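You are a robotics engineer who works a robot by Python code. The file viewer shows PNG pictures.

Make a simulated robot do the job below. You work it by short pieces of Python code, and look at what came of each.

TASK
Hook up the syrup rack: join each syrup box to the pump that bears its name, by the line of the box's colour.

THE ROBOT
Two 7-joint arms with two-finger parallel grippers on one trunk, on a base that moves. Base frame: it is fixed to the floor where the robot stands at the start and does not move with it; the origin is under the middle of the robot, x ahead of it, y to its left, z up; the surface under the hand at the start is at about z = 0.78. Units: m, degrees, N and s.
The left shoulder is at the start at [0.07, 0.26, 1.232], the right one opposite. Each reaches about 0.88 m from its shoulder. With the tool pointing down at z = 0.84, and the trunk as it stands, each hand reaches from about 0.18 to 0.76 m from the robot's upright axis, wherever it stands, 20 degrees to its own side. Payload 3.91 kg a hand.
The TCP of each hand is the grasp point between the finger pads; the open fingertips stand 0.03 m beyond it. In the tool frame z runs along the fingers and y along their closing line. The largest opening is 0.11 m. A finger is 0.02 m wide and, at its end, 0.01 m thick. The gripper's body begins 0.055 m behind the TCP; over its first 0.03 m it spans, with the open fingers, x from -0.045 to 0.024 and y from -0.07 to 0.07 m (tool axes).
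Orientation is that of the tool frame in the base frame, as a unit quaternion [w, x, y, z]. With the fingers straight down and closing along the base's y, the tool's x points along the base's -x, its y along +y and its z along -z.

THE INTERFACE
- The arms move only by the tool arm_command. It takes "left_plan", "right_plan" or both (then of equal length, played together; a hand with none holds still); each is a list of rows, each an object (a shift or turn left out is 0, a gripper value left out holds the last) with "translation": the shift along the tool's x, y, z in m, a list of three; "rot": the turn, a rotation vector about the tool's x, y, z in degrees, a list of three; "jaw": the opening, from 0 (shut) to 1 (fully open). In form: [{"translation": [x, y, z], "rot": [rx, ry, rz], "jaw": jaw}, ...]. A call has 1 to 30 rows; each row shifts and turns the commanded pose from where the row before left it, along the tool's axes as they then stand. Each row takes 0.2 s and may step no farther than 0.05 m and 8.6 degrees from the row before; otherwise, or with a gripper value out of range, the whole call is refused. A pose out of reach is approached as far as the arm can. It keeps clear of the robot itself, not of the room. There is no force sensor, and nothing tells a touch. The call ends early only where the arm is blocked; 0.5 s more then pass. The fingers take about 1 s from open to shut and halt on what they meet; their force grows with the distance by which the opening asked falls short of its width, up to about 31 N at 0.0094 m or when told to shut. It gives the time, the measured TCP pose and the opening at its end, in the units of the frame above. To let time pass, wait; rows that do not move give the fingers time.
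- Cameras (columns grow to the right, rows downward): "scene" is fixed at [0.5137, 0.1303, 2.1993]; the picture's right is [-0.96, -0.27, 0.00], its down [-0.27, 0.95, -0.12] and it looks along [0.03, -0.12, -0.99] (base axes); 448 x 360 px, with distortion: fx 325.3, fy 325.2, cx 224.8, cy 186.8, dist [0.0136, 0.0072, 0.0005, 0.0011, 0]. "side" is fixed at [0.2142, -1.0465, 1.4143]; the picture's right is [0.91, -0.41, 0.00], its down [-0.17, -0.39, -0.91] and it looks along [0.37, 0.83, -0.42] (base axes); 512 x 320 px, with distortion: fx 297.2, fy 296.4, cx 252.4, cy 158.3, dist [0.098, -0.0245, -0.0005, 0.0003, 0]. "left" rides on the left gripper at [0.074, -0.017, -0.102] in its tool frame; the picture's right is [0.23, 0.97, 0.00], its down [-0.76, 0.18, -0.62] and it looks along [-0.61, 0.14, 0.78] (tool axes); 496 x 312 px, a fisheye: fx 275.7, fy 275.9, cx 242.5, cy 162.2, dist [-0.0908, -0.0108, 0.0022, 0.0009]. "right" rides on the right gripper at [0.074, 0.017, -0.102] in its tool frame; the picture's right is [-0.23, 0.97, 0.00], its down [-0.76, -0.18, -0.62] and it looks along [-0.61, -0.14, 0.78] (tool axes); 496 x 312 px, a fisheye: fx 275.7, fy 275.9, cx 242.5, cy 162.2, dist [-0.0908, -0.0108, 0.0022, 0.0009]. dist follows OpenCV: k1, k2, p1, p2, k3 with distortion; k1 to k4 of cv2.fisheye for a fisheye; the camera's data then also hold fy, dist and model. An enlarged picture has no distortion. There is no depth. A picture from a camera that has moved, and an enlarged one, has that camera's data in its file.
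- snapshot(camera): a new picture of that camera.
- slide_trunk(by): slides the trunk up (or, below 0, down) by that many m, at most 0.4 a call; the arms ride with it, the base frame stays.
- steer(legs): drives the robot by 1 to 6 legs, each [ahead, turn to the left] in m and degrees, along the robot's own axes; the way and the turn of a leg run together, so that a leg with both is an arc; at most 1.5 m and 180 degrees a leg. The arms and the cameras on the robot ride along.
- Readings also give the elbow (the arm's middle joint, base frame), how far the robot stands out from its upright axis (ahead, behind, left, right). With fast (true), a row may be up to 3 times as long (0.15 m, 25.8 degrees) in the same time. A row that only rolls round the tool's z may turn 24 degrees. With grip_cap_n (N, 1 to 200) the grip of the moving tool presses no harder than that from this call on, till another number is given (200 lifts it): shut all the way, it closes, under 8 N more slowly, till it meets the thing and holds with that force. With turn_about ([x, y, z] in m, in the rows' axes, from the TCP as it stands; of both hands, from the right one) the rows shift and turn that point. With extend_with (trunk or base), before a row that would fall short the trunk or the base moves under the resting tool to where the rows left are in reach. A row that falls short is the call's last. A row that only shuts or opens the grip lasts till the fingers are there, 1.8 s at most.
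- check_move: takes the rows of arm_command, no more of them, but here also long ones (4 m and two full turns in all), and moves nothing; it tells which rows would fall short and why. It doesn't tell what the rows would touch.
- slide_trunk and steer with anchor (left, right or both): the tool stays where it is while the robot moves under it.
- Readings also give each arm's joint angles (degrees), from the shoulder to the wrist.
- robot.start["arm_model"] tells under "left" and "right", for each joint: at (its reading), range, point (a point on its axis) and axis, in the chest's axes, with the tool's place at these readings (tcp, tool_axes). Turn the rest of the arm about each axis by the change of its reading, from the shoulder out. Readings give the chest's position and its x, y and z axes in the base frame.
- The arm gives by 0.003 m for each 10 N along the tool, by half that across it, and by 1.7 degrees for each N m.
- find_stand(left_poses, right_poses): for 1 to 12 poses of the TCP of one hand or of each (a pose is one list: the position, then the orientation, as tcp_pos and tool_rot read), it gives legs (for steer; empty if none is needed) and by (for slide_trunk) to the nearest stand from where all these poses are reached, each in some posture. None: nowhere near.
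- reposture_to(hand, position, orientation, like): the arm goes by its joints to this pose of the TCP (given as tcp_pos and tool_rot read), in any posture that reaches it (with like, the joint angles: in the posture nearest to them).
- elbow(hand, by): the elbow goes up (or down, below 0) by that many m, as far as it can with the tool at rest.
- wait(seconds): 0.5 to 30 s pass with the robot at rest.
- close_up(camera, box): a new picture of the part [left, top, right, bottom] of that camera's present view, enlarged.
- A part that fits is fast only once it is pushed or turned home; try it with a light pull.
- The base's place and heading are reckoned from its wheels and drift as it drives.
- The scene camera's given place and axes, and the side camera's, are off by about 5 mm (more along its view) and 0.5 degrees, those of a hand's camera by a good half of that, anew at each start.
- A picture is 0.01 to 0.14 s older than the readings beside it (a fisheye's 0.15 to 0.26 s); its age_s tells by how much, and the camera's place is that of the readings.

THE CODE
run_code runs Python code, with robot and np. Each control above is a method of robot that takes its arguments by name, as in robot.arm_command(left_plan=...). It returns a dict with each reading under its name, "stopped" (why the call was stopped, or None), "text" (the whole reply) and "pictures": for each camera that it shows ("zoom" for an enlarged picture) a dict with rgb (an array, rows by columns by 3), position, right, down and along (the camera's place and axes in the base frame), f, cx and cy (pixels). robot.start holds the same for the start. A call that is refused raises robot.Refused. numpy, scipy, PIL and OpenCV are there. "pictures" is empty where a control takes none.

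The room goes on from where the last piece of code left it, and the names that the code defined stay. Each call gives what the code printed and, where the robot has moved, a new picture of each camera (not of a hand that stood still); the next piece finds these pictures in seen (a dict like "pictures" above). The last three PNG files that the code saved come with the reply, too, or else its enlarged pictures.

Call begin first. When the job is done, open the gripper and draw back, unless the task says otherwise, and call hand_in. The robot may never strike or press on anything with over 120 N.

Request:
begin()

```text
The code runs in /workdir/runs/start0.
clock: 0.0
left_tcp_pos: [0.3668, 0.1218, 1.3476]
left_tool_rot: [0.0, -0.002, 1.0, -0.002]
left_gripper_width: 0.1098
left_joint angles: [169.6, 12.5, -128.3, 109.1, -45.8, 67.7, -172.5]
left_elbow: [0.1559, 0.3185, 1.5994]
right_tcp_pos: [0.3698, -0.1151, 1.2579]
right_tool_rot: [0.0, 0.001, 1.0, 0.0]
right_gripper_width: 0.1098
right_joint angles: [135.9, 20.1, -87.3, 118.4, -83.6, 46.5, -167.8]
right_elbow: [0.3248, -0.3611, 1.4955]
trunk travel left (down, up): [-0.742, 0.198]
robot x, y, heading: [0.0017, -0.0024, -0.1]
stands out: [0.419, 0.284, 0.389, 0.419]
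chest position: [0.0005, -0.0006, 1.2323]
chest axes: [[1.0, 0.0, -0.0001], [0.0, 1.0, 0.0], [0.0001, 0.0, 1.0]]
at 0 s; pictures: scene, right, left, side
```

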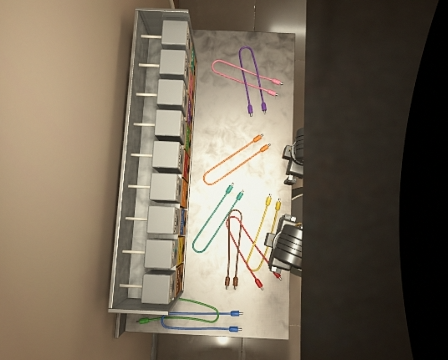

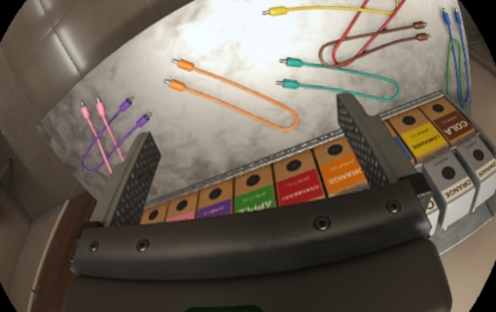

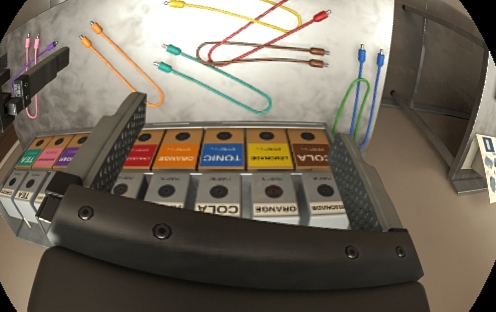

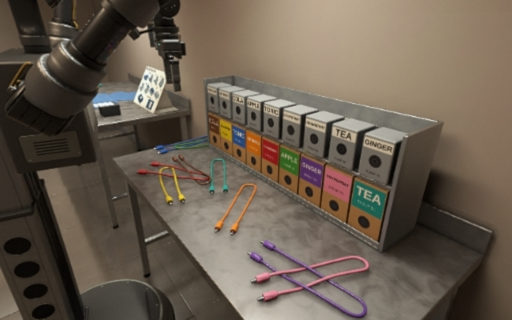

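```python
from PIL import Image
import json
print(robot.start.keys())
print(json.dumps(robot.start['arm_model'],default=str))
def save(p,name):
    Image.fromarray(np.asarray(p['rgb']).astype(np.uint8)).save(name)
r=robot.close_up(camera='side',box=[195,70,320,190]); z1=r['pictures']['zoom']; save(z1,'a.png')
r=robot.close_up(camera='side',box=[280,90,440,250]); z2=r['pictures']['zoom']; save(z2,'b.png')
r=robot.close_up(camera='scene',box=[130,170,310,345]); z3=r['pictures']['zoom']; save(z3,'c.png')
print(r['text'])
print({k:(v if k!='rgb' else v.shape) for k,v in z3.items()})
print({k:(v if k!='rgb' else v.shape) for k,v in robot.start['pictures']['left'].items()})
```

```text
dict_keys(['stopped', 'text', 'clock', 'left_tcp_pos', 'left_tool_rot', 'left_gripper_width', 'left_joint angles', 'left_elbow', 'right_tcp_pos', 'right_tool_rot', 'right_gripper_width', 'right_joint angles', 'right_elbow', 'trunk travel left (down, up)', 'robot x, y, heading', 'stands out', 'chest position', 'chest axes', 'pictures', 'arm_model'])
{"left": {"at": [169.6, 12.51, -128.32, 109.1, -45.83, 67.68, -172.46], "range": [[-66.0, 170.0], [-23.0, 147.0], [-147.0, 147.0], [2.0, 144.0], [-84.0, 84.0], [-115.0, 115.0], [-172.0, 172.0]], "point": [[0.0698, 0.1878, 0.0001], [0.0698, 0.2602, 0.0001], [0.0898, 0.2847, 0.1091], [0.1564, 0.3184, 0.3651], [0.2951, 0.1325, 0.333], [0.3663, 0.1233, 0.3037], [0.3663, 0.1231, 0.2487]], "axis": [[0.0, -1.0, 0.0], [-0.9836, 0.0, 0.1805], [-0.1762, -0.2166, -0.9602], [0.7474, 0.6054, -0.2737], [-0.3761, 0.0459, -0.9255], [0.128, 0.9918, -0.0028], [-0.0006, 0.0029, 1.0]], "slides": [false, false, false, false, false, false, false], "tcp": [0.3664, 0.1227, 0.1137], "tool_axes": [[-1.0, -0.0033, -0.0006], [-0.0033, 1.0, -0.0029], [0.0006, -0.0029, -1.0]]}, "right":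 {"at": [135.88, 20.08, -87.31, 118.4, -83.65, 46.52, -167.81], "range": [[-66.0, 170.0], [-23.0, 147.0], [-147.0, 147.0], [2.0, 144.0], [-84.0, 84.0], [-115.0, 115.0], [-172.0, 172.0]], "point": [[0.0698, -0.1878, 0.0001], [0.0698, -0.2601, 0.0001], [0.1441, -0.2991, 0.0766], [0.3236, -0.361, 0.2639], [0.3142, -0.1271, 0.2689], [0.3692, -0.1152, 0.2155], [0.3692, -0.1152, 0.1605]], "axis": [[0.0, -1.0, 0.0], [0.7179, 0.0, -0.6961], [0.6538, -0.3434, 0.6743], [-0.7283, -0.044, 0.6838], [0.6727, 0.1442, 0.7258], [-0.2103, 0.9776, 0.0006], [0.0001, 0.0007, -1.0]], "slides": [false, false, false, false, false, false, false], "tcp": [0.3692, -0.1151, 0.0255], "tool_axes": [[-1.0, 0.0009, 0.0], [0.0009, 1.0, 0.0007], [0.0001, 0.0007, -1.0]]}}
2.05 times; it has an f, cx and cy of its own
{'position': array([0.5137, 0.1303, 2.1993]), 'right': array([-0.9617, -0.2741,  0.    ]), 'down': array([-0.2721,  0.9545, -0.1222]), 'along': array([ 0.0335, -0.1175, -0.9925]), 'f': 668.4, 'cx': 233.9, 'cy': 34.5, 'age_s': 0.089, 'rgb': (358, 448, 3)}
{'position': array([0.2928, 0.1065, 1.4475]), 'right': array([-0.2306,  0.9731, -0.0026]), 'down': array([0.761 , 0.182 , 0.6227]), 'along': array([ 0.6064,  0.1416, -0.7825]), 'f': 275.7, 'cx': 242.5, 'cy': 162.2, 'fy': 275.9, 'dist': array([-0.0908, -0.0108,  0.0022,  0.0009]), 'model': 'fisheye', 'age_s': 0.222, 'rgb': (312, 496, 3)}
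at 0 s; pictures: a.png, b.png, c.png
```

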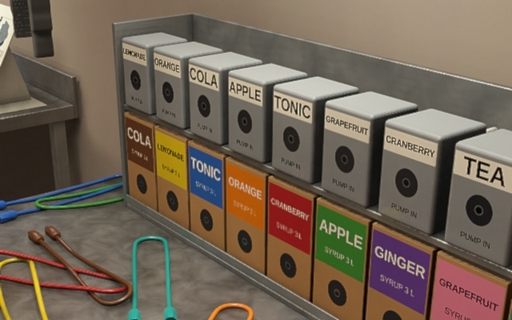

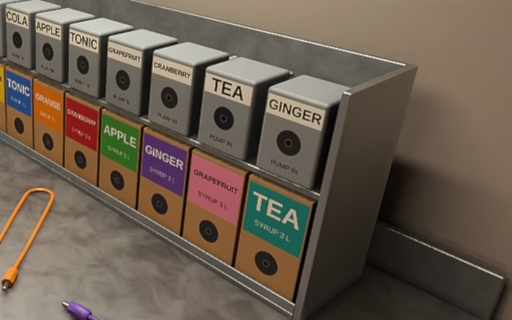

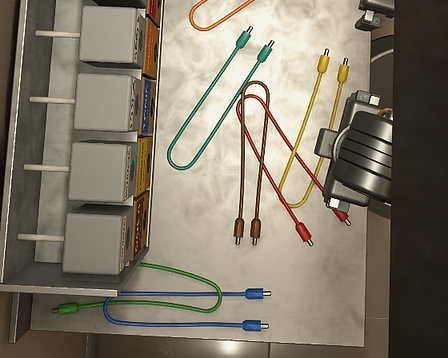

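```python
import cv2
def save(p,name,s=1):
    im=Image.fromarray(np.asarray(p['rgb']).astype(np.uint8))
    if s!=1: im=im.resize((int(im.width*s),int(im.height*s)),Image.LANCZOS)
    im.save(name)
def zoom(cam,box):
    return robot.close_up(camera=cam,box=[int(b) for b in box])['pictures']['zoom']
z4=zoom('scene',[125,275,205,345]); save(z4,'a.png',2)
z5=zoom('side',[125,120,245,210]); save(z5,'b.png',2)
z6=zoom('side',[235,230,335,310]); save(z6,'c.png',2)
```

```text
at 0 s; pictures: a.png, b.png, c.png
```

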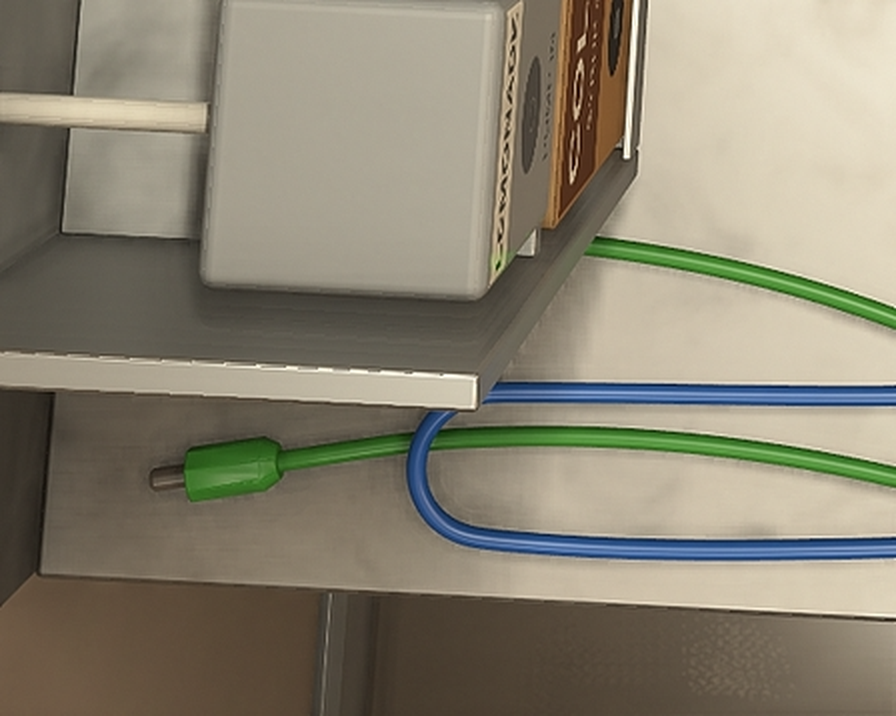

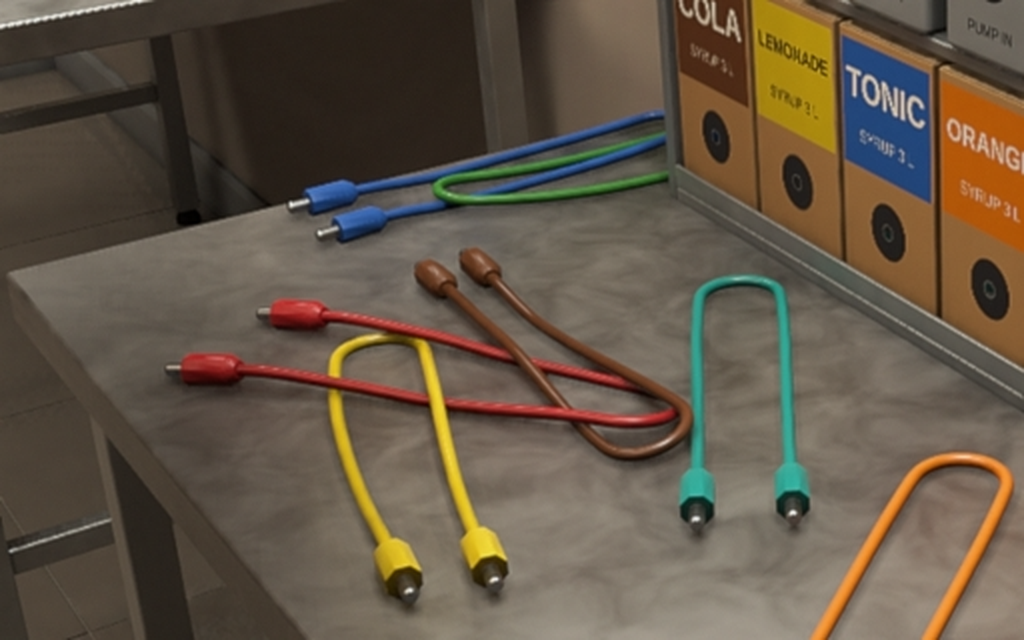

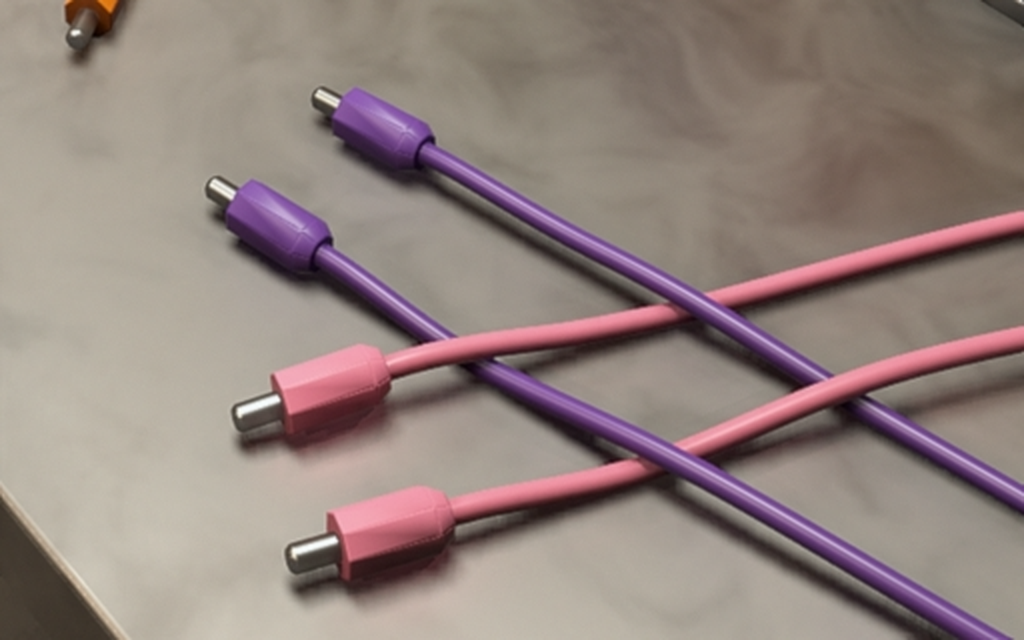

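```python
from scipy.spatial.transform import Rotation as Rot
np.set_printoptions(precision=4,suppress=True,linewidth=150)
def Kof(p): return np.array([[p['f'],0,p['cx']],[0,p.get('fy',p['f']),p['cy']],[0,0,1.]])
def Rof(p):
    M=np.array([p['right'],p['down'],p['along']],float).T
    u,s,vt=np.linalg.svd(M); return u@vt
def raycam(p,u,v):
    pt=np.array([[[u,v]]],float)
    if p.get('model')=='fisheye':
        n=cv2.fisheye.undistortPoints(pt,Kof(p),np.array(p['dist'],float))[0,0]
    elif 'dist' in p:
        n=cv2.undistortPoints(pt,Kof(p),np.array(p['dist'],float))[0,0]
    else: n=np.array([(u-p['cx'])/p['f'],(v-p['cy'])/p['f']])
    d=np.array([n[0],n[1],1.]); return d/np.linalg.norm(d)
def ray(p,u,v): return np.array(p['position'],float),Rof(p)@raycam(p,u,v)
def proj(p,X):
    X=np.atleast_2d(np.array(X,float)); c=(X-np.array(p['position']))@Rof(p)
    if p.get('model')=='fisheye':
        o=cv2.fisheye.projectPoints(c[None],np.zeros(3),np.zeros(3),Kof(p),np.array(p['dist'],float))[0][0]
    elif 'dist' in p:
        o=cv2.projectPoints(c,np.zeros(3),np.zeros(3),Kof(p),np.array(p['dist'],float))[0][:,0]
    else: o=np.c_[c[:,0]/c[:,2]*p['f']+p['cx'],c[:,1]/c[:,2]*p['f']+p['cy']]
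    return o
def onz(p,u,v,z):
    o,d=ray(p,u,v); return o+d*(z-o[2])/d[2]
def onplane(p,u,v,P0,n):
    o,d=ray(p,u,v); return o+d*np.dot(P0-o,n)/np.dot(d,n)
def tri(rays):
    A=np.zeros((3,3));b=np.zeros(3)
    for o,d in rays:
        M=np.eye(3)-np.outer(d,d);A+=M;b+=M@o
    X=np.linalg.solve(A,b)
    return X,[round(float(np.linalg.norm(np.cross(X-o,d))),4) for o,d in rays]
S=robot.start['pictures']
print(S['scene'].keys())
L=S['left'];Sd=S['side'];Sc=S['scene'];Rr=S['right']
# box ports in left cam / z1
for nm,a,b in [('cola',(309,136),(141,185)),('lemon',(267,136),(172,201)),('tonic',(224,136),(206,220)),('orange',(184,136),(245,242)),('cran',(146,137),(288,265))]:
    print(nm,tri([ray(L,*a),ray(z1,*b)]))
for nm,a,b in [('lemonP',(325,189),(135,80)),('orangeP',(274,191),(168,92)),('colaP',(221,192),(202,106)),('appleP',(168,191),(245,121)),('tonicP',(120,190),(291,139))]:
    print(nm,tri([ray(L,*a),ray(z1,*b)]))
print('teal',tri([ray(Sc,230,188),ray(z5,348,250)]),tri([ray(Sc,240,195),ray(z5,396,246)]),tri([ray(Sc,240,195),ray(z5,348,250)]))
for nm,a in [('tbl',(289,339)),('tbl',(295,33)),('tbl',(130,331))]: print(nm,onz(Sc,*a,0.78))
for nm,a in [('blue',(235,313)),('blue',(235,329)),('green',(146,321)),('red',(259,284)),('red',(279,274)),('brown',(227,282)),('brown',(236,282)),('yel',(269,201)),('yel',(279,205)),('teal',(230,188)),('teal',(240,195)),('or',(258,138)),('or',(266,147)),('pur',(251,108)),('pur',(264,107)),('pink',(276,82)),('pink',(271,93))]: print(nm,onz(Sc,*a,0.79))
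```

```text
dict_keys(['position', 'right', 'down', 'along', 'f', 'cx', 'cy', 'fy', 'dist', 'model', 'age_s', 'rgb'])
cola (array([0.6305, 0.368 , 0.8432]), [0.0019, 0.0019])
lemon (array([0.656 , 0.257 , 0.8471]), [0.0022, 0.0022])
tonic (array([0.6809, 0.1483, 0.8481]), [0.0025, 0.0025])
orange (array([0.7081, 0.0441, 0.8445]), [0.0013, 0.0013])
cran (array([ 0.7334, -0.0628,  0.846 ]), [0.0009, 0.0009])
lemonP (array([0.627 , 0.3605, 1.0533]), [0.0004, 0.0004])
orangeP (array([0.6552, 0.2567, 1.0529]), [0.0006, 0.0006])
colaP (array([0.6798, 0.1534, 1.053 ]), [0.0025, 0.0025])
appleP (array([0.7078, 0.045 , 1.0527]), [0.001, 0.001])
tonicP (array([ 0.7322, -0.0658,  1.0546]), [0.0027, 0.0027])
teal (array([ 0.514 , -0.0323,  0.7851]), [0.0248, 0.0248]) (array([ 0.5157, -0.0299,  0.7824]), [0.0295, 0.0295]) (array([ 0.4894, -0.0215,  0.7812]), [0.0018, 0.0018])
tbl [0.1326 0.4998 0.78  ]
tbl [ 0.4458 -0.82    0.78  ]
tbl [0.7752 0.6504 0.78  ]
blue [0.3759 0.4601 0.79  ]
blue [0.3589 0.5209 0.79  ]
green [0.7219 0.5914 0.79  ]
red [0.3104 0.3199 0.79  ]
red [0.24   0.2572 0.79  ]
brown [0.4419 0.3491 0.79  ]
brown [0.4055 0.3387 0.79  ]
yel [ 0.3598 -0.0294  0.79  ]
yel [ 0.3138 -0.0245  0.79  ]
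teal [ 0.538  -0.0377  0.79  ]
teal [ 0.4878 -0.0201  0.79  ]
or [ 0.4793 -0.2873  0.79  ]
or [ 0.4345 -0.2574  0.79  ]
pur [ 0.546  -0.4122  0.79  ]
pur [ 0.491  -0.4326  0.79  ]
pink [ 0.4695 -0.5611  0.79  ]
pink [ 0.4778 -0.5046  0.79  ]
at 0 s; pictures: none, as the robot has not moved
```

```python
import time, os
print(os.cpu_count())
AM=robot.start['arm_model']
def rotm(a,t):
    a=np.asarray(a,float);a=a/np.linalg.norm(a);K=np.array([[0,-a[2],a[1]],[a[2],0,-a[0]],[-a[1],a[0],0]])
    return np.eye(3)+np.sin(t)*K+(1-np.cos(t))*K@K
class Arm:
    def __init__(s,h):
        m=AM[h];s.q0=np.array(m['at']);s.lim=np.array(m['range']);s.P=np.array(m['point']);s.A=np.array(m['axis']);s.A/=np.linalg.norm(s.A,axis=1)[:,None]
        s.t=np.array(m['tcp']);M=np.array(m['tool_axes']).T;u,_,vt=np.linalg.svd(M);s.R=u@vt
    def fk(s,q):
        R=np.eye(3);t=np.zeros(3);Ps=[];As=[]
        for i in range(7):
            Ps.append(R@s.P[i]+t);As.append(R@s.A[i])
            Ri=rotm(s.A[i],np.radians(q[i]-s.q0[i]))
            t=t+R@(s.P[i]-Ri@s.P[i]);R=R@Ri
        return R@s.t+t,R@s.R,np.array(Ps),np.array(As)
    def ik(s,p,R,q,it=60,marg=3):
        q=np.array(q,float)
        for k in range(it):
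            x,Rx,Ps,As=s.fk(q)
            e=np.r_[p-x,0.3*Rot.from_matrix(R@Rx.T).as_rotvec()]
            if np.linalg.norm(e)<3e-4: return q,0.
            J=np.vstack([np.cross(As,x-Ps).T,0.3*As.T])
            w=np.ones(7)
            for _ in range(3):
                Jw=J*w;dq=np.degrees(w*(Jw.T@np.linalg.solve(Jw@Jw.T+1e-4*np.eye(6),e)))
                bad=((q<=s.lim[:,0]+marg+1e-6)&(dq<0))|((q>=s.lim[:,1]-marg-1e-6)&(dq>0))
                if not bad.any():break
                w[bad]=0
            m=np.abs(dq).max()
            if m>20:dq*=20/m
            q=np.clip(q+dq,s.lim[:,0]+marg,s.lim[:,1]-marg)
        return q,np.linalg.norm(e)
ARM={h:Arm(h) for h in ('left','right')}
for h in ARM:
    print(h,ARM[h].fk(np.zeros(7)))
z=zoom('side',[0,0,200,320]);save(z,'a.png',2)
z=zoom('side',[120,0,220,120]);save(z,'b.png',2)
z=zoom('scene',[250,120,330,290]);save(z,'c.png',2)
```

```text
2
left (array([ 0.0698,  0.2601, -0.8779]), array([[-1.    ,  0.    ,  0.    ],
       [ 0.    ,  1.    ,  0.0001],
       [-0.    ,  0.0001, -1.    ]]), array([[ 0.0698,  0.1878,  0.0001],
       [ 0.0698,  0.2602,  0.0001],
       [ 0.0698,  0.2601, -0.1134],
       [ 0.1008,  0.26  , -0.3782],
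       [ 0.0698,  0.2601, -0.6103],
       [ 0.0697,  0.26  , -0.6879],
       [ 0.0698,  0.2601, -0.7429]]), array([[ 0.    , -1.    ,  0.    ],
       [ 1.    ,  0.    ,  0.    ],
       [-0.    ,  0.    ,  1.    ],
       [-0.0001, -1.    , -0.    ],
       [ 1.    , -0.0001, -0.    ],
       [-0.0001, -1.    , -0.0001],
       [-0.    , -0.0001,  1.    ]]))
right (array([ 0.0698, -0.2602, -0.878 ]), array([[-1.    , -0.0001,  0.    ],
       [-0.0001,  1.    , -0.0001],
       [-0.    , -0.0001, -1.    ]]), array([[ 0.0698, -0.1878,  0.0001],
       [ 0.0698, -0.2601,  0.0001],
       [ 0.0697, -0.2601, -0.1135],
       [ 0.1007, -0.2602, -0.3784],
       [ 0.0697, -0.2602, -0.6104],
       [ 0.0698, -0.2602, -0.688 ],
       [ 0.0698, -0.2602, -0.743 ]]), array([[ 0.    , -1.    ,  0.    ],
       [-1.    ,  0.    , -0.0001],
       [ 0.0001, -0.0001, -1.    ],
       [ 0.0001, -1.    ,  0.    ],
       [-1.    , -0.0001, -0.0001],
       [ 0.0002, -1.    , -0.    ],
       [ 0.0001, -0.0001, -1.    ]]))
at 0 s; pictures: a.png, b.png, c.png
```

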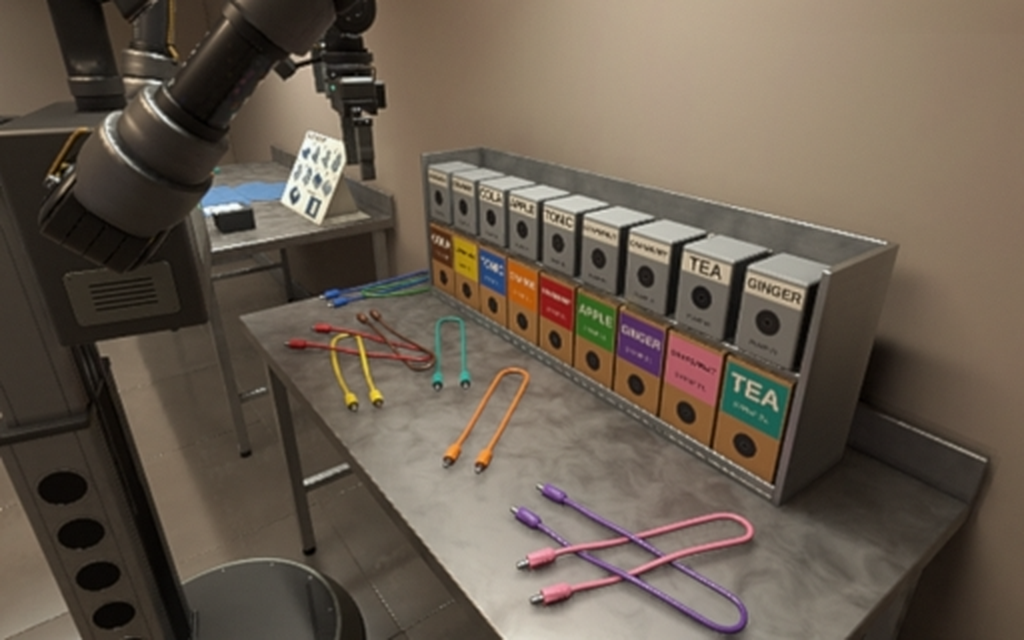

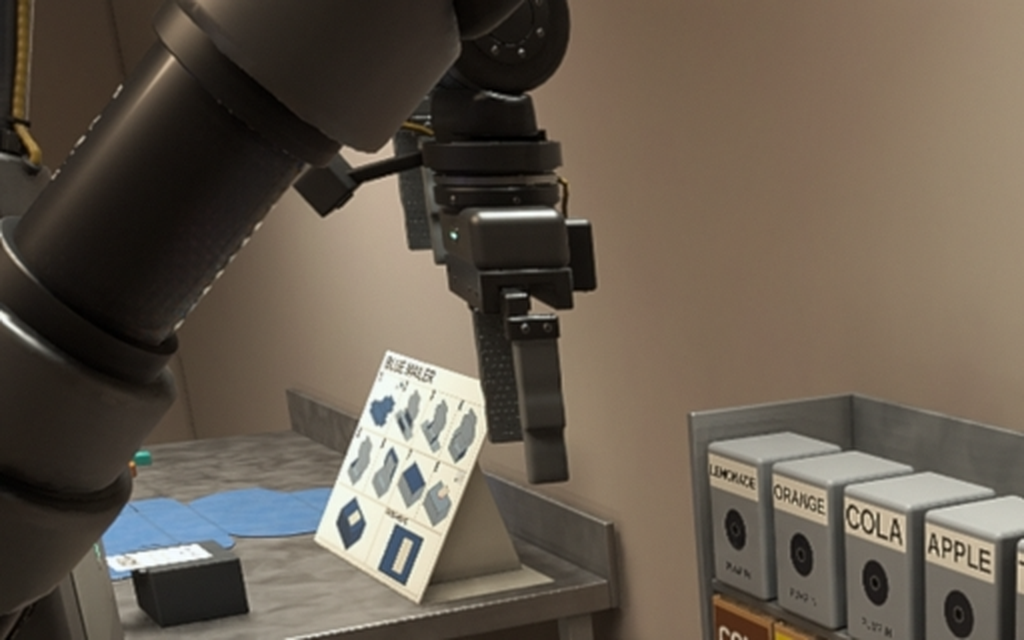

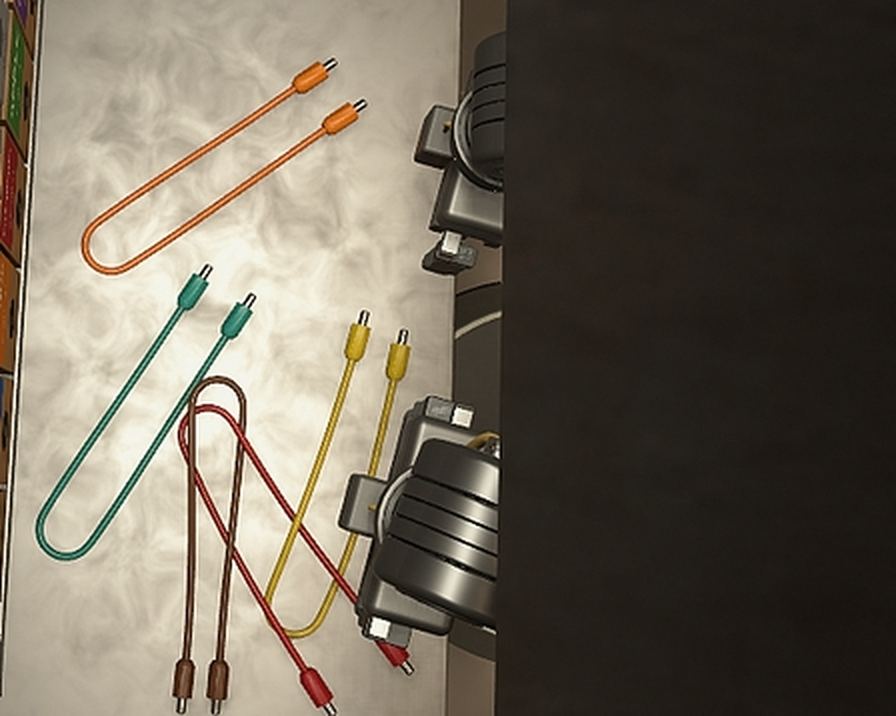

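```python
ST=dict(robot.start)
def upd(r):
    for k,v in r.items():
        if k not in('pictures',): ST[k]=v
    return r
def q2R(q): return Rot.from_quat([q[1],q[2],q[3],q[0]]).as_matrix()
def R2q(R):
    x,y,z,w=Rot.from_matrix(R).as_quat(); return [float(w),float(x),float(y),float(z)]
def pose(h): return np.array(ST[h+'_tcp_pos'],float),q2R(ST[h+'_tool_rot'])
def qs(h): return np.array(ST[h+'_joint angles'],float)
RA=13.6
def Rz(a): return rotm([0,0,1],np.radians(a))
def W(u,v,z): return Rz(RA)@np.array([u,v,z],float)
def UV(X): return Rz(-RA)@np.array(X,float)
R0=np.diag([-1.,1,-1])
def tool(yaw,th,roll=0):
    # yaw in rack frame; th = forward tilt of the fingers from straight down; roll about forward axis
    return Rz(RA+yaw)@rotm([1,0,0],np.radians(roll))@rotm([0,1,0],-np.radians(th))@R0
print(tool(-RA,30))
rng=np.random.default_rng(0)
def sols(h,p,R,cz=None,n=25):
    a=ARM[h];c=np.array(ST['chest position'],float).copy()
    if cz is not None:c[2]=cz
    C=np.array(ST['chest axes']).T
    out=[]
    for i in range(n):
        q=np.array([30,30,0,80,0,-40,0.])+rng.normal(size=7)*np.array([35,25,35,25,25,30,100])
        q=np.clip(q,a.lim[:,0]+5,a.lim[:,1]-5)
        q,e=a.ik(C.T@(p-c),C.T@R,q,it=40)
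        if e==0:
            m=np.minimum(q-a.lim[:,0],a.lim[:,1]-q).min()
            out.append((m,q))
    out.sort(key=lambda t:-t[0]);return out
for cz in(1.232,1.13):
  for h,idx in(('left',[0,2,4,5,6]),('right',[2,3,5,7,8])):
    for i in idx:
      for z in(0.868,1.075):
        s=sols(h,W(0.67,0.21-0.11*i,z),tool(0,30),cz,n=8)
        print(cz,h,i,z,len(s),(round(s[0][0]),s[0][1].round()) if s else None)
```

```text
[[-0.866  0.     0.5  ]
 [ 0.     1.     0.   ]
 [-0.5    0.    -0.866]]
1.232 left 0 0.868 7 (22, array([ 21.,   7.,   5., 101.,   9., -93.,  -1.]))
1.232 left 0 1.075 2 (9, array([ 112.,   47., -107.,  106.,  -75.,  -15.,  161.]))
1.232 left 2 0.868 5 (24, array([ 37.,   1., -40.,  80.,  57., -91.,  -6.]))
1.232 left 2 1.075 1 (3, array([ 127.,    2., -143.,   93.,  -44.,    5., -169.]))
1.232 left 4 0.868 7 (3, array([ 65., -20., -52.,  26., -32., -65.,  93.]))
1.232 left 4 1.075 0 None
1.232 left 5 0.868 0 None
1.232 left 5 1.075 0 None
1.232 left 6 0.868 0 None
1.232 left 6 1.075 0 None
1.232 right 2 0.868 7 (3, array([ 59., -20., -52.,  40., -36., -63.,  76.]))
1.232 right 2 1.075 0 None
1.232 right 3 0.868 8 (16, array([ 53.,  -7., -41.,  56., -45., -68.,  73.]))
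1.232 right 3 1.075 7 (8, array([ 117.,  -11., -129.,   69.,  -46.,   11.,  164.]))
1.232 right 5 0.868 8 (28, array([ 47.,   5., -13.,  61., -48., -69.,  46.]))
1.232 right 5 1.075 7 (10, array([  56.,   -7.,   -5.,   79.,   12., -105.,  -16.]))
1.232 right 7 0.868 8 (32, array([ 56.,  14.,  11.,  34., -30., -62.,  -2.]))
1.232 right 7 1.075 7 (22, array([ 68.,   9.,  24.,  51., -35., -93.,  -0.]))
1.232 right 8 0.868 0 None
1.232 right 8 1.075 0 None
1.13 left 0 0.868 7 (6, array([  30.,   14.,   -5.,  108.,   23., -109.,   -5.]))
1.13 left 0 1.075 2 (6, array([ 127.,   44., -113.,  102.,  -78.,   -2.,  160.]))
1.13 left 2 0.868 5 (9, array([  41.,    3.,  -28.,   94.,    7., -106.,   32.]))
1.13 left 2 1.075 0 None
1.13 left 4 0.868 6 (4, array([ 69., -19., -39.,  37., -47., -80.,  99.]))
1.13 left 4 1.075 0 None
1.13 left 5 0.868 0 None
1.13 left 5 1.075 0 None
1.13 left 6 0.868 0 None
1.13 left 6 1.075 0 None
1.13 right 2 0.868 0 None
1.13 right 2 1.075 0 None
1.13 right 3 0.868 7 (10, array([ 79.,  -5., -70.,  56., -74., -40., 123.]))
1.13 right 3 1.075 7 (3, array([  71.,  -20.,  -31.,   68.,   35., -112.,   -9.]))
1.13 right 5 0.868 6 (16, array([ 47.,  -7.,   5.,  75., -25., -93.,  10.]))
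1.13 right 5 1.075 1 (3, array([106.,  17., -84.,  58., -81.,  -7., 118.]))
1.13 right 7 0.868 7 (35, array([ 60.,  12.,  18.,  46., -38., -79.,   4.]))
1.13 right 7 1.075 7 (24, array([ 86.,  16.,  18.,  30., -60., -91.,  26.]))
1.13 right 8 0.868 0 None
1.13 right 8 1.075 0 None
at 0 s; pictures: none, as the robot has not moved
```

```python
CMD={}
def rows_to(p0,Ra,p1,Rb,step=0.04,ang=7.5,jaw=None):
    rv=Rot.from_matrix(Ra.T@Rb).as_rotvec()
    n=max(1,int(np.ceil(max(np.linalg.norm(p1-p0)/step,np.degrees(np.linalg.norm(rv))/ang))))
    rows=[];R=Ra.copy()
    for i in range(n):
        row={'translation':[float(x) for x in R.T@((p1-p0)/n)],'rot':[float(x) for x in np.degrees(rv/n)]}
        if jaw is not None: row['jaw']=float(jaw)
        rows.append(row);R=R@Rot.from_rotvec(rv/n).as_matrix()
    return rows
def path_rows(h,wps,**k):
    p,R=pose(h);rows=[]
    for (p1,R1) in wps:
        p1=p if p1 is None else np.array(p1,float);R1=R if R1 is None else R1
        rows+=rows_to(p,R,p1,R1,**k);p,R=p1,R1
    return rows,p,R
def err(h,p,R):
    a,B=pose(h);return (UV(a-p)*1000).round(1),round(float(np.degrees(np.linalg.norm(Rot.from_matrix(B@R.T).as_rotvec()))),2)
def go(h,wps,quiet=False,cap=None,**k):
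    rows,p,R=path_rows(h,wps,**k)
    for i in range(0,len(rows),30):
        kw={h+'_plan':rows[i:i+30]}
        if cap: kw['grip_cap_n']=cap
        r=upd(robot.arm_command(**kw))
        if r['stopped']:
            print('STOPPED',r['stopped'],err(h,p,R));return False
    e=err(h,p,R)
    if not quiet or np.linalg.norm(e[0])>3 or e[1]>1.5: print(h,'err mm/deg',e,'q',qs(h).round(),'w',ST[h+'_gripper_width'])
    return True
def chk(h,wps):
    rows,p,R=path_rows(h,wps,step=0.2,ang=25)
    r=robot.check_move(**{h+'_plan':rows});return r['text']
def jaw(h,j,cap=None):
    kw={h+'_plan':[{'jaw':float(j)}]}
    if cap: kw['grip_cap_n']=cap
    r=upd(robot.arm_command(**kw));return r[h+'_gripper_width']
def repost(h,p,R,like=None):
    kw=dict(hand=h,position=[float(x) for x in p],orientation=R2q(R))
    if like is not None: kw['like']=[float(x) for x in like]
    r=upd(robot.reposture_to(**kw));print('repost',r['stopped'],err(h,p,R),qs(h).round());return r
def snap(c):
    r=robot.snapshot(camera=c);upd(r);return r['pictures'][c]
r=upd(robot.slide_trunk(by=0.05));print(r['text'])
p=W(0.48,-0.36,1.02);R=tool(0,35)
s=sols('right',p,R,n=20)
for m,q in s[:6]:print(round(m),q.round())
```

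```text
clock: 1.3
left_tcp_pos: [0.3673, 0.1238, 1.3965]
left_tool_rot: [0.0, -0.002, 1.0, -0.002]
left_gripper_width: 0.1098
left_joint angles: [169.6, 12.5, -128.3, 109.2, -45.8, 67.7, -172.4]
left_elbow: [0.1561, 0.321, 1.6474]
right_tcp_pos: [0.371, -0.1153, 1.308]
right_tool_rot: [0.0, 0.0, 1.0, 0.0]
right_gripper_width: 0.1098
right_joint angles: [135.7, 20.2, -87.1, 118.5, -83.8, 46.5, -167.8]
right_elbow: [0.325, -0.3606, 1.5462]
trunk travel left (down, up): [-0.792, 0.148]
robot x, y, heading: [0.0017, -0.0024, -0.1]
stands out: [0.419, 0.284, 0.389, 0.42]
chest position: [0.0016, 0.0012, 1.2827]
chest axes: [[1.0, 0.0, -0.0006], [0.0, 1.0, 0.0], [0.0006, 0.0, 1.0]]
13 [ 83.  45. -88. 121. -71. -35. 145.]
7 [ 77.  45. -78. 121. -77. -36. 144.]
7 [ 77.  45. -78. 121. -77. -36. 144.]
6 [ 76.  45. -77. 121. -78. -37. 144.]
5 [ 75.  45. -75. 121. -79. -37. 144.]
4 [ 74.  44. -74. 121. -80. -37. 144.]
at 1 s; pictures: scene, right, left, side
```

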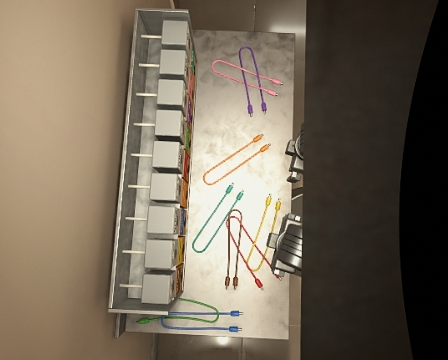

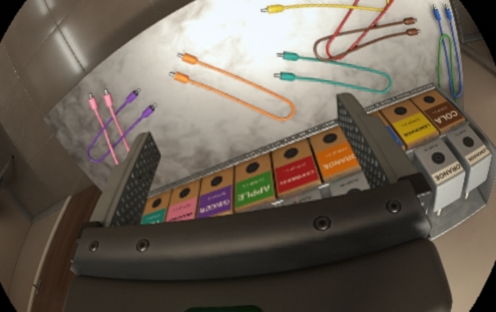

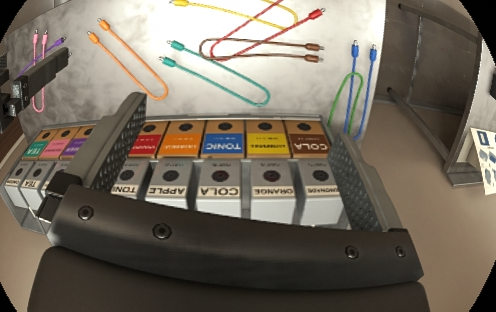

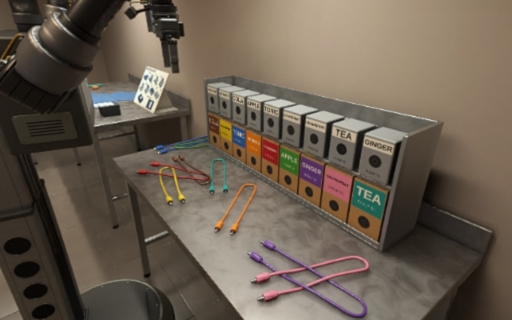

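```python
def ikopt(a,p,R,q,it=50):
    q,e=a.ik(p,R,q,it=30,marg=1)
    if e>0:return q,-1
    mid=a.lim.mean(1);half=(a.lim[:,1]-a.lim[:,0])/2
    def mg(q):return np.minimum(q-a.lim[:,0],a.lim[:,1]-q)
    def cost(q):return np.sum(np.exp(-mg(q)/10))
    st=10
    for k in range(it):
        x,Rx,Ps,As=a.fk(q);J=np.vstack([np.cross(As,x-Ps).T,0.3*As.T])
        nv=np.linalg.svd(J)[2][-1]
        if cost(q+nv*.1)>cost(q-nv*.1):nv=-nv
        q2,e=a.ik(p,R,q+nv*st,it=6,marg=1)
        if e==0 and cost(q2)<cost(q):q=q2
        else:
            st/=2
            if st<2:break
    return q,mg(q).min()
SEEDS=[[20,10,0,90,0,-80,0],[50,10,-40,70,-40,-70,70],[80,40,-80,110,-70,-40,140],[30,30,30,90,40,-80,-60],[40,30,-30,100,-30,-80,-120],[30,20,0,90,0,-70,130],[120,20,-110,100,-60,20,-160],[120,30,-110,100,-60,20,0],[110,30,-110,100,-60,0,120],[110,30,-110,100,-60,0,-100]]
def best(h,p,R,cz=None,base=None,seeds=SEEDS,al=False):
    c=np.array(ST['chest position'],float).copy();C=np.array(ST['chest axes']).T
    if base is not None: c[:2]=base[:2];C=Rz(base[2])
    if cz is not None:c[2]=cz
    out=[]
    for s in seeds:
        q,m=ikopt(ARM[h],C.T@(p-c),C.T@R,np.array(s,float))
        if m>0 and not any(np.abs(q-o[1]).max()<15 for o in out):out.append((round(m),q.round()))
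    out.sort(key=lambda t:-t[0])
    return out if al else (out[0] if out else (-1,None))
t=time.time()
for th in(35,45):
 for cz in(1.23,1.33,1.42):
  print('th',th,'cz',cz)
  for h,idx in(('left',[0,1,2,3,4]),('right',[3,4,5,6,7,8])):
    print('  ',h,[[best(h,W(u,0.21-0.11*i,z),tool(0,th),cz,seeds=SEEDS[:2])[0] for i in idx] for u,z in((0.6,0.866),(0.67,0.866),(0.6,1.073),(0.67,1.073))])
print(time.time()-t)
```

```text
th 35 cz 1.23
   left [[23, 21, 19, 21, 9], [28, 27, 27, 22, 6], [-1, -1, -1, -1, 5], [-1, -1, -1, 5, 3]]
   right [[20, 24, 24, 43, 46, 39], [21, 34, 40, 37, 36, -1], [3, 2, 3, 5, 9, 21], [6, 12, 13, 16, 25, 26]]
th 35 cz 1.33
   left [[42, 39, 35, 26, 7], [45, 48, 38, 23, -1], [3, 3, 3, 6, 8], [10, 10, 11, 16, 6]]
   right [[27, 40, 49, 52, 48, -1], [18, 31, 40, 39, -1, -1], [15, 15, 15, 16, 38, 33], [11, 14, 18, 25, 35, 13]]
th 35 cz 1.42
   left [[56, 54, 39, 22, -1], [61, 49, 34, 11, -1], [20, 18, 16, 18, 9], [25, 24, 24, 21, 6]]
   right [[23, 35, 44, 45, 14, -1], [-1, 19, 21, -1, -1, -1], [18, 20, 19, 42, 44, 40], [20, 28, 32, 35, 37, -1]]
th 45 cz 1.23
   left [[25, 29, 24, 24, 12], [39, 36, 33, 27, 9], [-1, -1, -1, -1, 8], [5, 5, 6, 10, 8]]
   right [[31, 42, 49, 54, 55, 45], [26, 39, 50, 53, 47, -1], [11, 11, 11, 11, 39, 40], [10, 14, 15, 37, 40, 37]]
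th 45 cz 1.33
   left [[39, 43, 37, 28, 8], [52, 51, 42, 25, -1], [15, 12, 9, 10, 12], [21, 19, 18, 20, 10]]
   right [[31, 44, 54, 61, 54, -1], [22, 35, 44, 48, 21, -1], [20, 20, 14, 43, 46, 48], [20, 25, 27, 44, 46, 33]]
th 45 cz 1.42
   left [[56, 53, 39, 22, -1], [61, 50, 35, 13, -1], [23, 26, 21, 21, 13], [37, 33, 30, 27, 10]]
   right [[25, 37, 46, 49, 22, -1], [7, 25, 30, -1, -1, -1], [29, 37, 46, 52, 54, 47], [26, 40, 48, 52, 50, -1]]
10.726195335388184
at 1 s; pictures: none, as the robot has not moved
```

```python
r=upd(robot.slide_trunk(by=0.07))
p=W(0.52,-0.36,0.98);R=tool(0,35)
b=best('right',p,R,al=True);print(b)
r=repost('right',p,R,b[0][1])
print(ST['chest position'])
```

```text
[(38, array([ 74.,  41., -97., 104., -46., -39., 123.])), (15, array([ 19.,  -8.,  -2., 104.,  42., -89., -53.]))]
repost None (array([ 0.3, -0.7, -0.7]), 0.28) [ 71.  41. -92. 104. -48. -40. 122.]
[-0.0002, -0.0004, 1.3535]
at 9 s; pictures: scene, right, left, side
```

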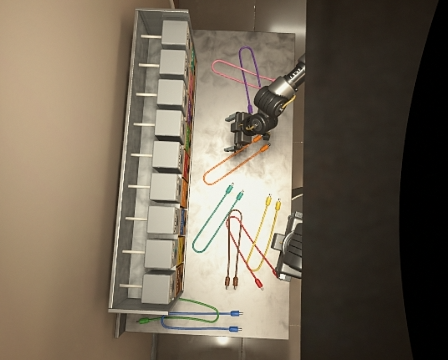

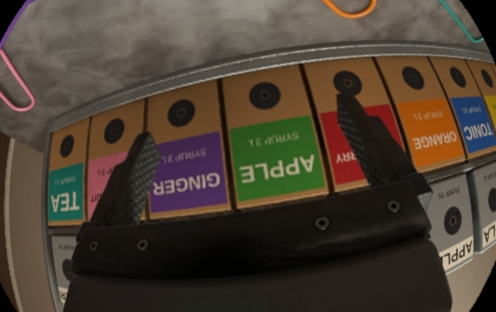

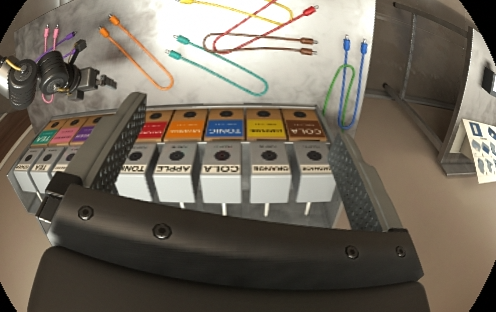

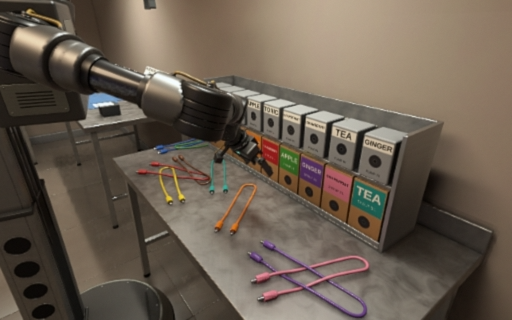

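```python
z=zoom('right',[224,70,304,122]);save(z,'a.png',2);print({k:(v if k!='rgb' else v.shape) for k,v in z.items()})
print({k:(v if k!='rgb' else v.shape) for k,v in seen['right'].items()})
z2=zoom('side',[170,90,300,190]);save(z2,'b.png',2)
z3=zoom('right',[380,50,460,102]);save(z3,'c.png',1);print({k:(v if k!='rgb' else v.shape) for k,v in z3.items()})
```

```text
{'position': array([ 0.4702, -0.2389,  1.0215]), 'right': array([-0.0512,  0.9904,  0.1284]), 'down': array([ 0.3032, -0.107 ,  0.9469]), 'along': array([ 0.9515,  0.0875, -0.2948]), 'f': 1596.2, 'cx': 112.8, 'cy': 652.4, 'age_s': 0.208, 'rgb': (496, 496, 3)}
{'position': array([ 0.4702, -0.2389,  1.0215]), 'right': array([-0.0512,  0.9904,  0.1284]), 'down': array([ 0.3032, -0.107 ,  0.9469]), 'along': array([ 0.9515,  0.0875, -0.2948]), 'f': 275.7, 'cx': 242.5, 'cy': 162.2, 'fy': 275.9, 'dist': array([-0.0908, -0.0108,  0.0022,  0.0009]), 'model': 'fisheye', 'age_s': 0.208, 'rgb': (312, 496, 3)}
{'position': array([ 0.4702, -0.2389,  1.0215]), 'right': array([-0.0512,  0.9904,  0.1284]), 'down': array([ 0.3032, -0.107 ,  0.9469]), 'along': array([ 0.9515,  0.0875, -0.2948]), 'f': 661.3, 'cx': -380.9, 'cy': 557.1, 'age_s': 0.208, 'rgb': (496, 496, 3)}
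at 9 s; pictures: a.png, b.png, c.png
```

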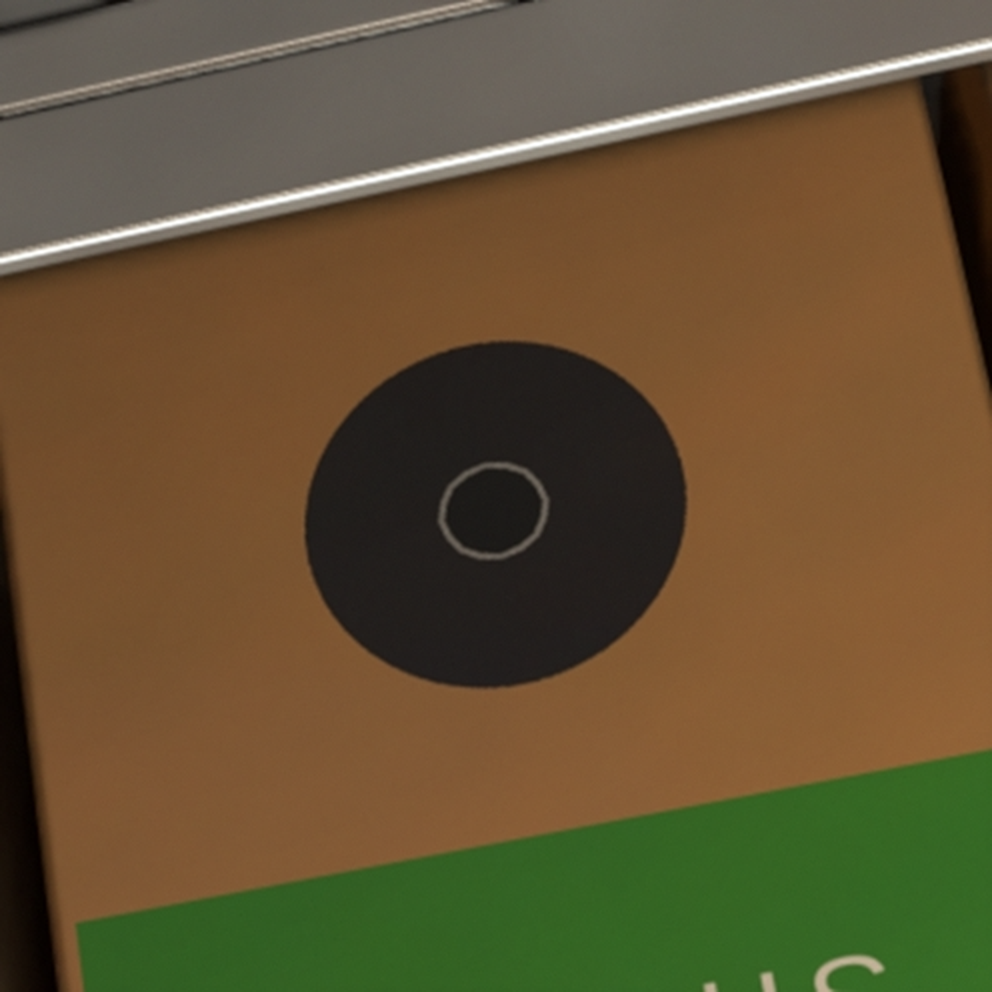

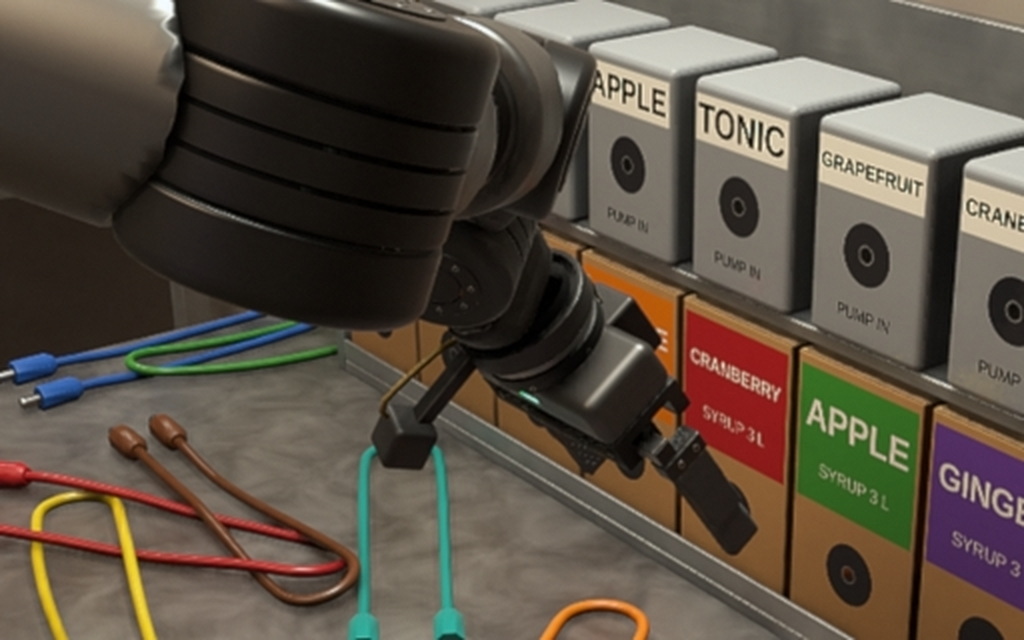

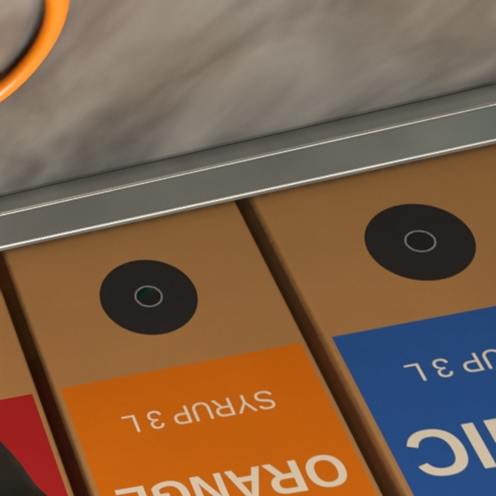

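```python
from scipy.optimize import least_squares
from scipy import ndimage as ndi
MOUNT={}
for h in('left','right'):
    p_,R_=np.array(robot.start[h+'_tcp_pos']),q2R(robot.start[h+'_tool_rot']);c=robot.start['pictures'][h]
    MOUNT[h]=(R_.T@(c['position']-p_),R_.T@Rof(c))
    print(h,MOUNT[h])
INTR={h:{k:robot.start['pictures'][h][k] for k in('f','fy','cx','cy','dist','model')} for h in('left','right','scene','side')}
CAL={h:np.zeros(6) for h in('left','right','scene','side')}
def corr(p,cal):
    q=dict(p);R=Rof(p);q['position']=np.array(p['position'])+R@cal[:3];R=R@Rot.from_rotvec(cal[3:]).as_matrix()
    q['right'],q['down'],q['along']=R.T;return q
def camnow(h):
    if h in('scene','side'):return corr(robot.start['pictures'][h],CAL[h])
    p,R=pose(h);c=dict(INTR[h]);c['position']=p+R@MOUNT[h][0];c['right'],c['down'],c['along']=(R@MOUNT[h][1]).T
    return corr(c,CAL[h])
SZ={'left':(496,312),'right':(496,312),'scene':(448,360),'side':(512,320)}
def zoom_at(h,X,rad,raw=False):
    c=camnow(h);X=np.array(X,float)
    d=X-c['position']
    if d@c['along']<0.03:return None
    uv=proj(c,X)[0];w,hh=SZ[h]
    r=max(rad/np.linalg.norm(d)*c['f'],12)
    if not(3<uv[0]<w-3 and 3<uv[1]<hh-3):return None
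    box=[max(0,uv[0]-r),max(0,uv[1]-r),min(w,uv[0]+r),min(hh,uv[1]+r)]
    z=zoom(h,box)
    return z if raw else corr(z,CAL[h])
def ortho(p,P0,ex,ey,hx,hy,res):
    xs=np.arange(-hx,hx+res/2,res);ys=np.arange(-hy,hy+res/2,res)
    G=P0+xs[None,:,None]*np.array(ex)+ys[:,None,None]*np.array(ey)
    uv=proj(p,G.reshape(-1,3)).reshape(len(ys),len(xs),2).astype(np.float32)
    return cv2.remap(np.ascontiguousarray(p['rgb']),uv[...,0],uv[...,1],cv2.INTER_LINEAR,borderValue=(255,0,255)),xs,ys
EU,EV,EZ=W(1,0,0),W(0,1,0),np.array([0,0,1.])
PORT={}
for i in range(9):
    PORT['b',i]=W(0.699,0.2095-0.11*i,0.846);PORT['p',i]=W(0.697,0.2065-0.11*i,1.053)
def circfit(P):
    A=np.c_[2*P,np.ones(len(P))];s=np.linalg.lstsq(A,(P**2).sum(1),rcond=None)[0];return s[:2],np.sqrt(s[2]+s[:2]@s[:2])
def find_port(p,X0,search=0.012,rr=(0.0180,0.0220),dbg=None):
    res=0.0002;H=0.024+search
    im,xs,ys=ortho(p,X0,-EV,-EZ,H,H,res)
    bad=(im[...,0]>200)&(im[...,1]<60)&(im[...,2]>200);bad=ndi.binary_dilation(bad,iterations=6)
    g=np.log(cv2.GaussianBlur(im.astype(np.float32).mean(2),(0,0),1.5)+8)
    gx=ndi.sobel(g,1)/8;gy=ndi.sobel(g,0)/8;mag=np.hypot(gx,gy);mag[bad]=0
    yy,xx=np.nonzero(mag>0.03);acc=np.zeros_like(g)
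    if len(yy)<50:return None
    for r in np.linspace(rr[0],rr[1],9)/res:
        cx=np.round(xx-r*gx[yy,xx]/mag[yy,xx]).astype(int);cy=np.round(yy-r*gy[yy,xx]/mag[yy,xx]).astype(int)
        ok=(cx>=0)&(cy>=0)&(cx<len(xs))&(cy<len(ys));np.add.at(acc,(cy[ok],cx[ok]),1)
    acc=cv2.GaussianBlur(acc,(0,0),4);cy,cx=np.unravel_index(acc.argmax(),acc.shape);c=np.array([cx,cy],float)
    gl=cv2.GaussianBlur(im.astype(np.float32).mean(2),(0,0),1.2)
    for it in range(2):
        an=np.linspace(0,2*np.pi,120,endpoint=False);rs=np.arange(rr[0]/res-8,rr[1]/res+8,0.25)
        X=c[0]+np.cos(an)[:,None]*rs;Y=c[1]+np.sin(an)[:,None]*rs
        pr=ndi.map_coordinates(gl,[Y,X],order=1);bd=ndi.map_coordinates(bad.astype(float),[Y,X],order=0).max(1)
        d=ndi.gaussian_filter1d(pr,3,axis=1,order=1);k=d.argmax(1);s=d.max(1)
        ok=(s>0.3*np.percentile(s,75))&(bd==0)&(k>2)&(k<len(rs)-3)
        P=np.c_[X[np.arange(120),k],Y[np.arange(120),k]][ok]
        if len(P)<20:return None
        bi=None
        for t in range(150):
            cc,r=circfit(P[rng.choice(len(P),3,replace=False)])
            if not(rr[0]<r*res<rr[1]):continue
            inl=np.abs(np.linalg.norm(P-cc,axis=1)-r)<1.5
            if bi is None or inl.sum()>bi.sum():bi=inl
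        if bi is None or bi.sum()<15:return None
        c,r=circfit(P[bi]);bi=np.abs(np.linalg.norm(P-c,axis=1)-r)<2;c,r=circfit(P[bi])
    Xp=X0-EV*(xs[0]+c[0]*res)-EZ*(ys[0]+c[1]*res)
    if dbg is not None:
        o=im.copy()
        for q in P[bi]:cv2.circle(o,(int(round(q[0])),int(round(q[1]))),1,(0,255,0),-1)
        cv2.drawMarker(o,(int(round(c[0])),int(round(c[1]))),(255,0,0),cv2.MARKER_CROSS,10);dbg.append(o)
    return Xp,r*res,int(bi.sum())
def montage(ims,name,cols=4,size=None):
    if not ims:return
    if size: ims=[cv2.resize(np.ascontiguousarray(i),(int(i.shape[1]*size/i.shape[0]),size),interpolation=cv2.INTER_CUBIC) for i in ims]
    H=max(i.shape[0] for i in ims);Wd=max(i.shape[1] for i in ims);cols=min(cols,len(ims));rows=-(-len(ims)//cols)
    M=np.zeros((H*rows,Wd*cols,3),np.uint8)
    for k,i in enumerate(ims):M[k//cols*H:k//cols*H+i.shape[0],k%cols*Wd:k%cols*Wd+i.shape[1]]=i
    Image.fromarray(M).save(name)
OBS=[];VIEW=[0]
def survey(h,keys,dbg=None,minin=70):
    VIEW[0]+=1;n=0
    for k in keys:
        c=camnow(h);uv=proj(c,PORT[k])[0]
        if h in('left','right') and (uv[1]>205 or uv[0]<50 or uv[0]>446 or uv[1]<15):continue
        z=zoom_at(h,PORT[k],0.04,raw=True)
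        if z is None:continue
        zc=corr(z,CAL[h]);f=find_port(zc,PORT[k],dbg=dbg)
        if f is None or f[2]<minin:continue
        uvp=proj(zc,f[0])[0];cam={kk:z[kk] for kk in z if kk!='rgb'}
        dist=np.linalg.norm(f[0]-zc['position'])
        OBS.append(dict(h=h,view=VIEW[0],key=k,cam=cam,d=raycam(z,*uvp),rr=f[1]/dist));n+=1
        print('  ',k,UV(f[0]),round(f[1],5),f[2])
    return n
dbg=[];survey('right',list(PORT),dbg);montage(dbg,'a.png',size=240)
```

```text
left (array([ 0.0741, -0.0154, -0.0998]), array([[ 0.2267, -0.7617, -0.607 ],
       [ 0.974 ,  0.1765,  0.1423],
       [-0.0013, -0.6234,  0.7819]]))
right (array([ 0.0744,  0.0169, -0.1021]), array([[-0.2258, -0.7616, -0.6074],
       [ 0.9742, -0.177 , -0.1403],
       [-0.0006, -0.6234,  0.7819]]))
   ('b', 3) [ 0.699  -0.1282  0.8504] 0.01977 120
   ('b', 4) [ 0.699  -0.2373  0.8492] 0.01986 102
   ('b', 5) [ 0.699  -0.3473  0.8481] 0.02005 120
   ('b', 6) [ 0.699  -0.4584  0.847 ] 0.02018 120
   ('b', 7) [ 0.699  -0.5704  0.8458] 0.02031 120
   ('b', 8) [ 0.699  -0.6834  0.8447] 0.02045 120
at 9 s; pictures: a.png
```

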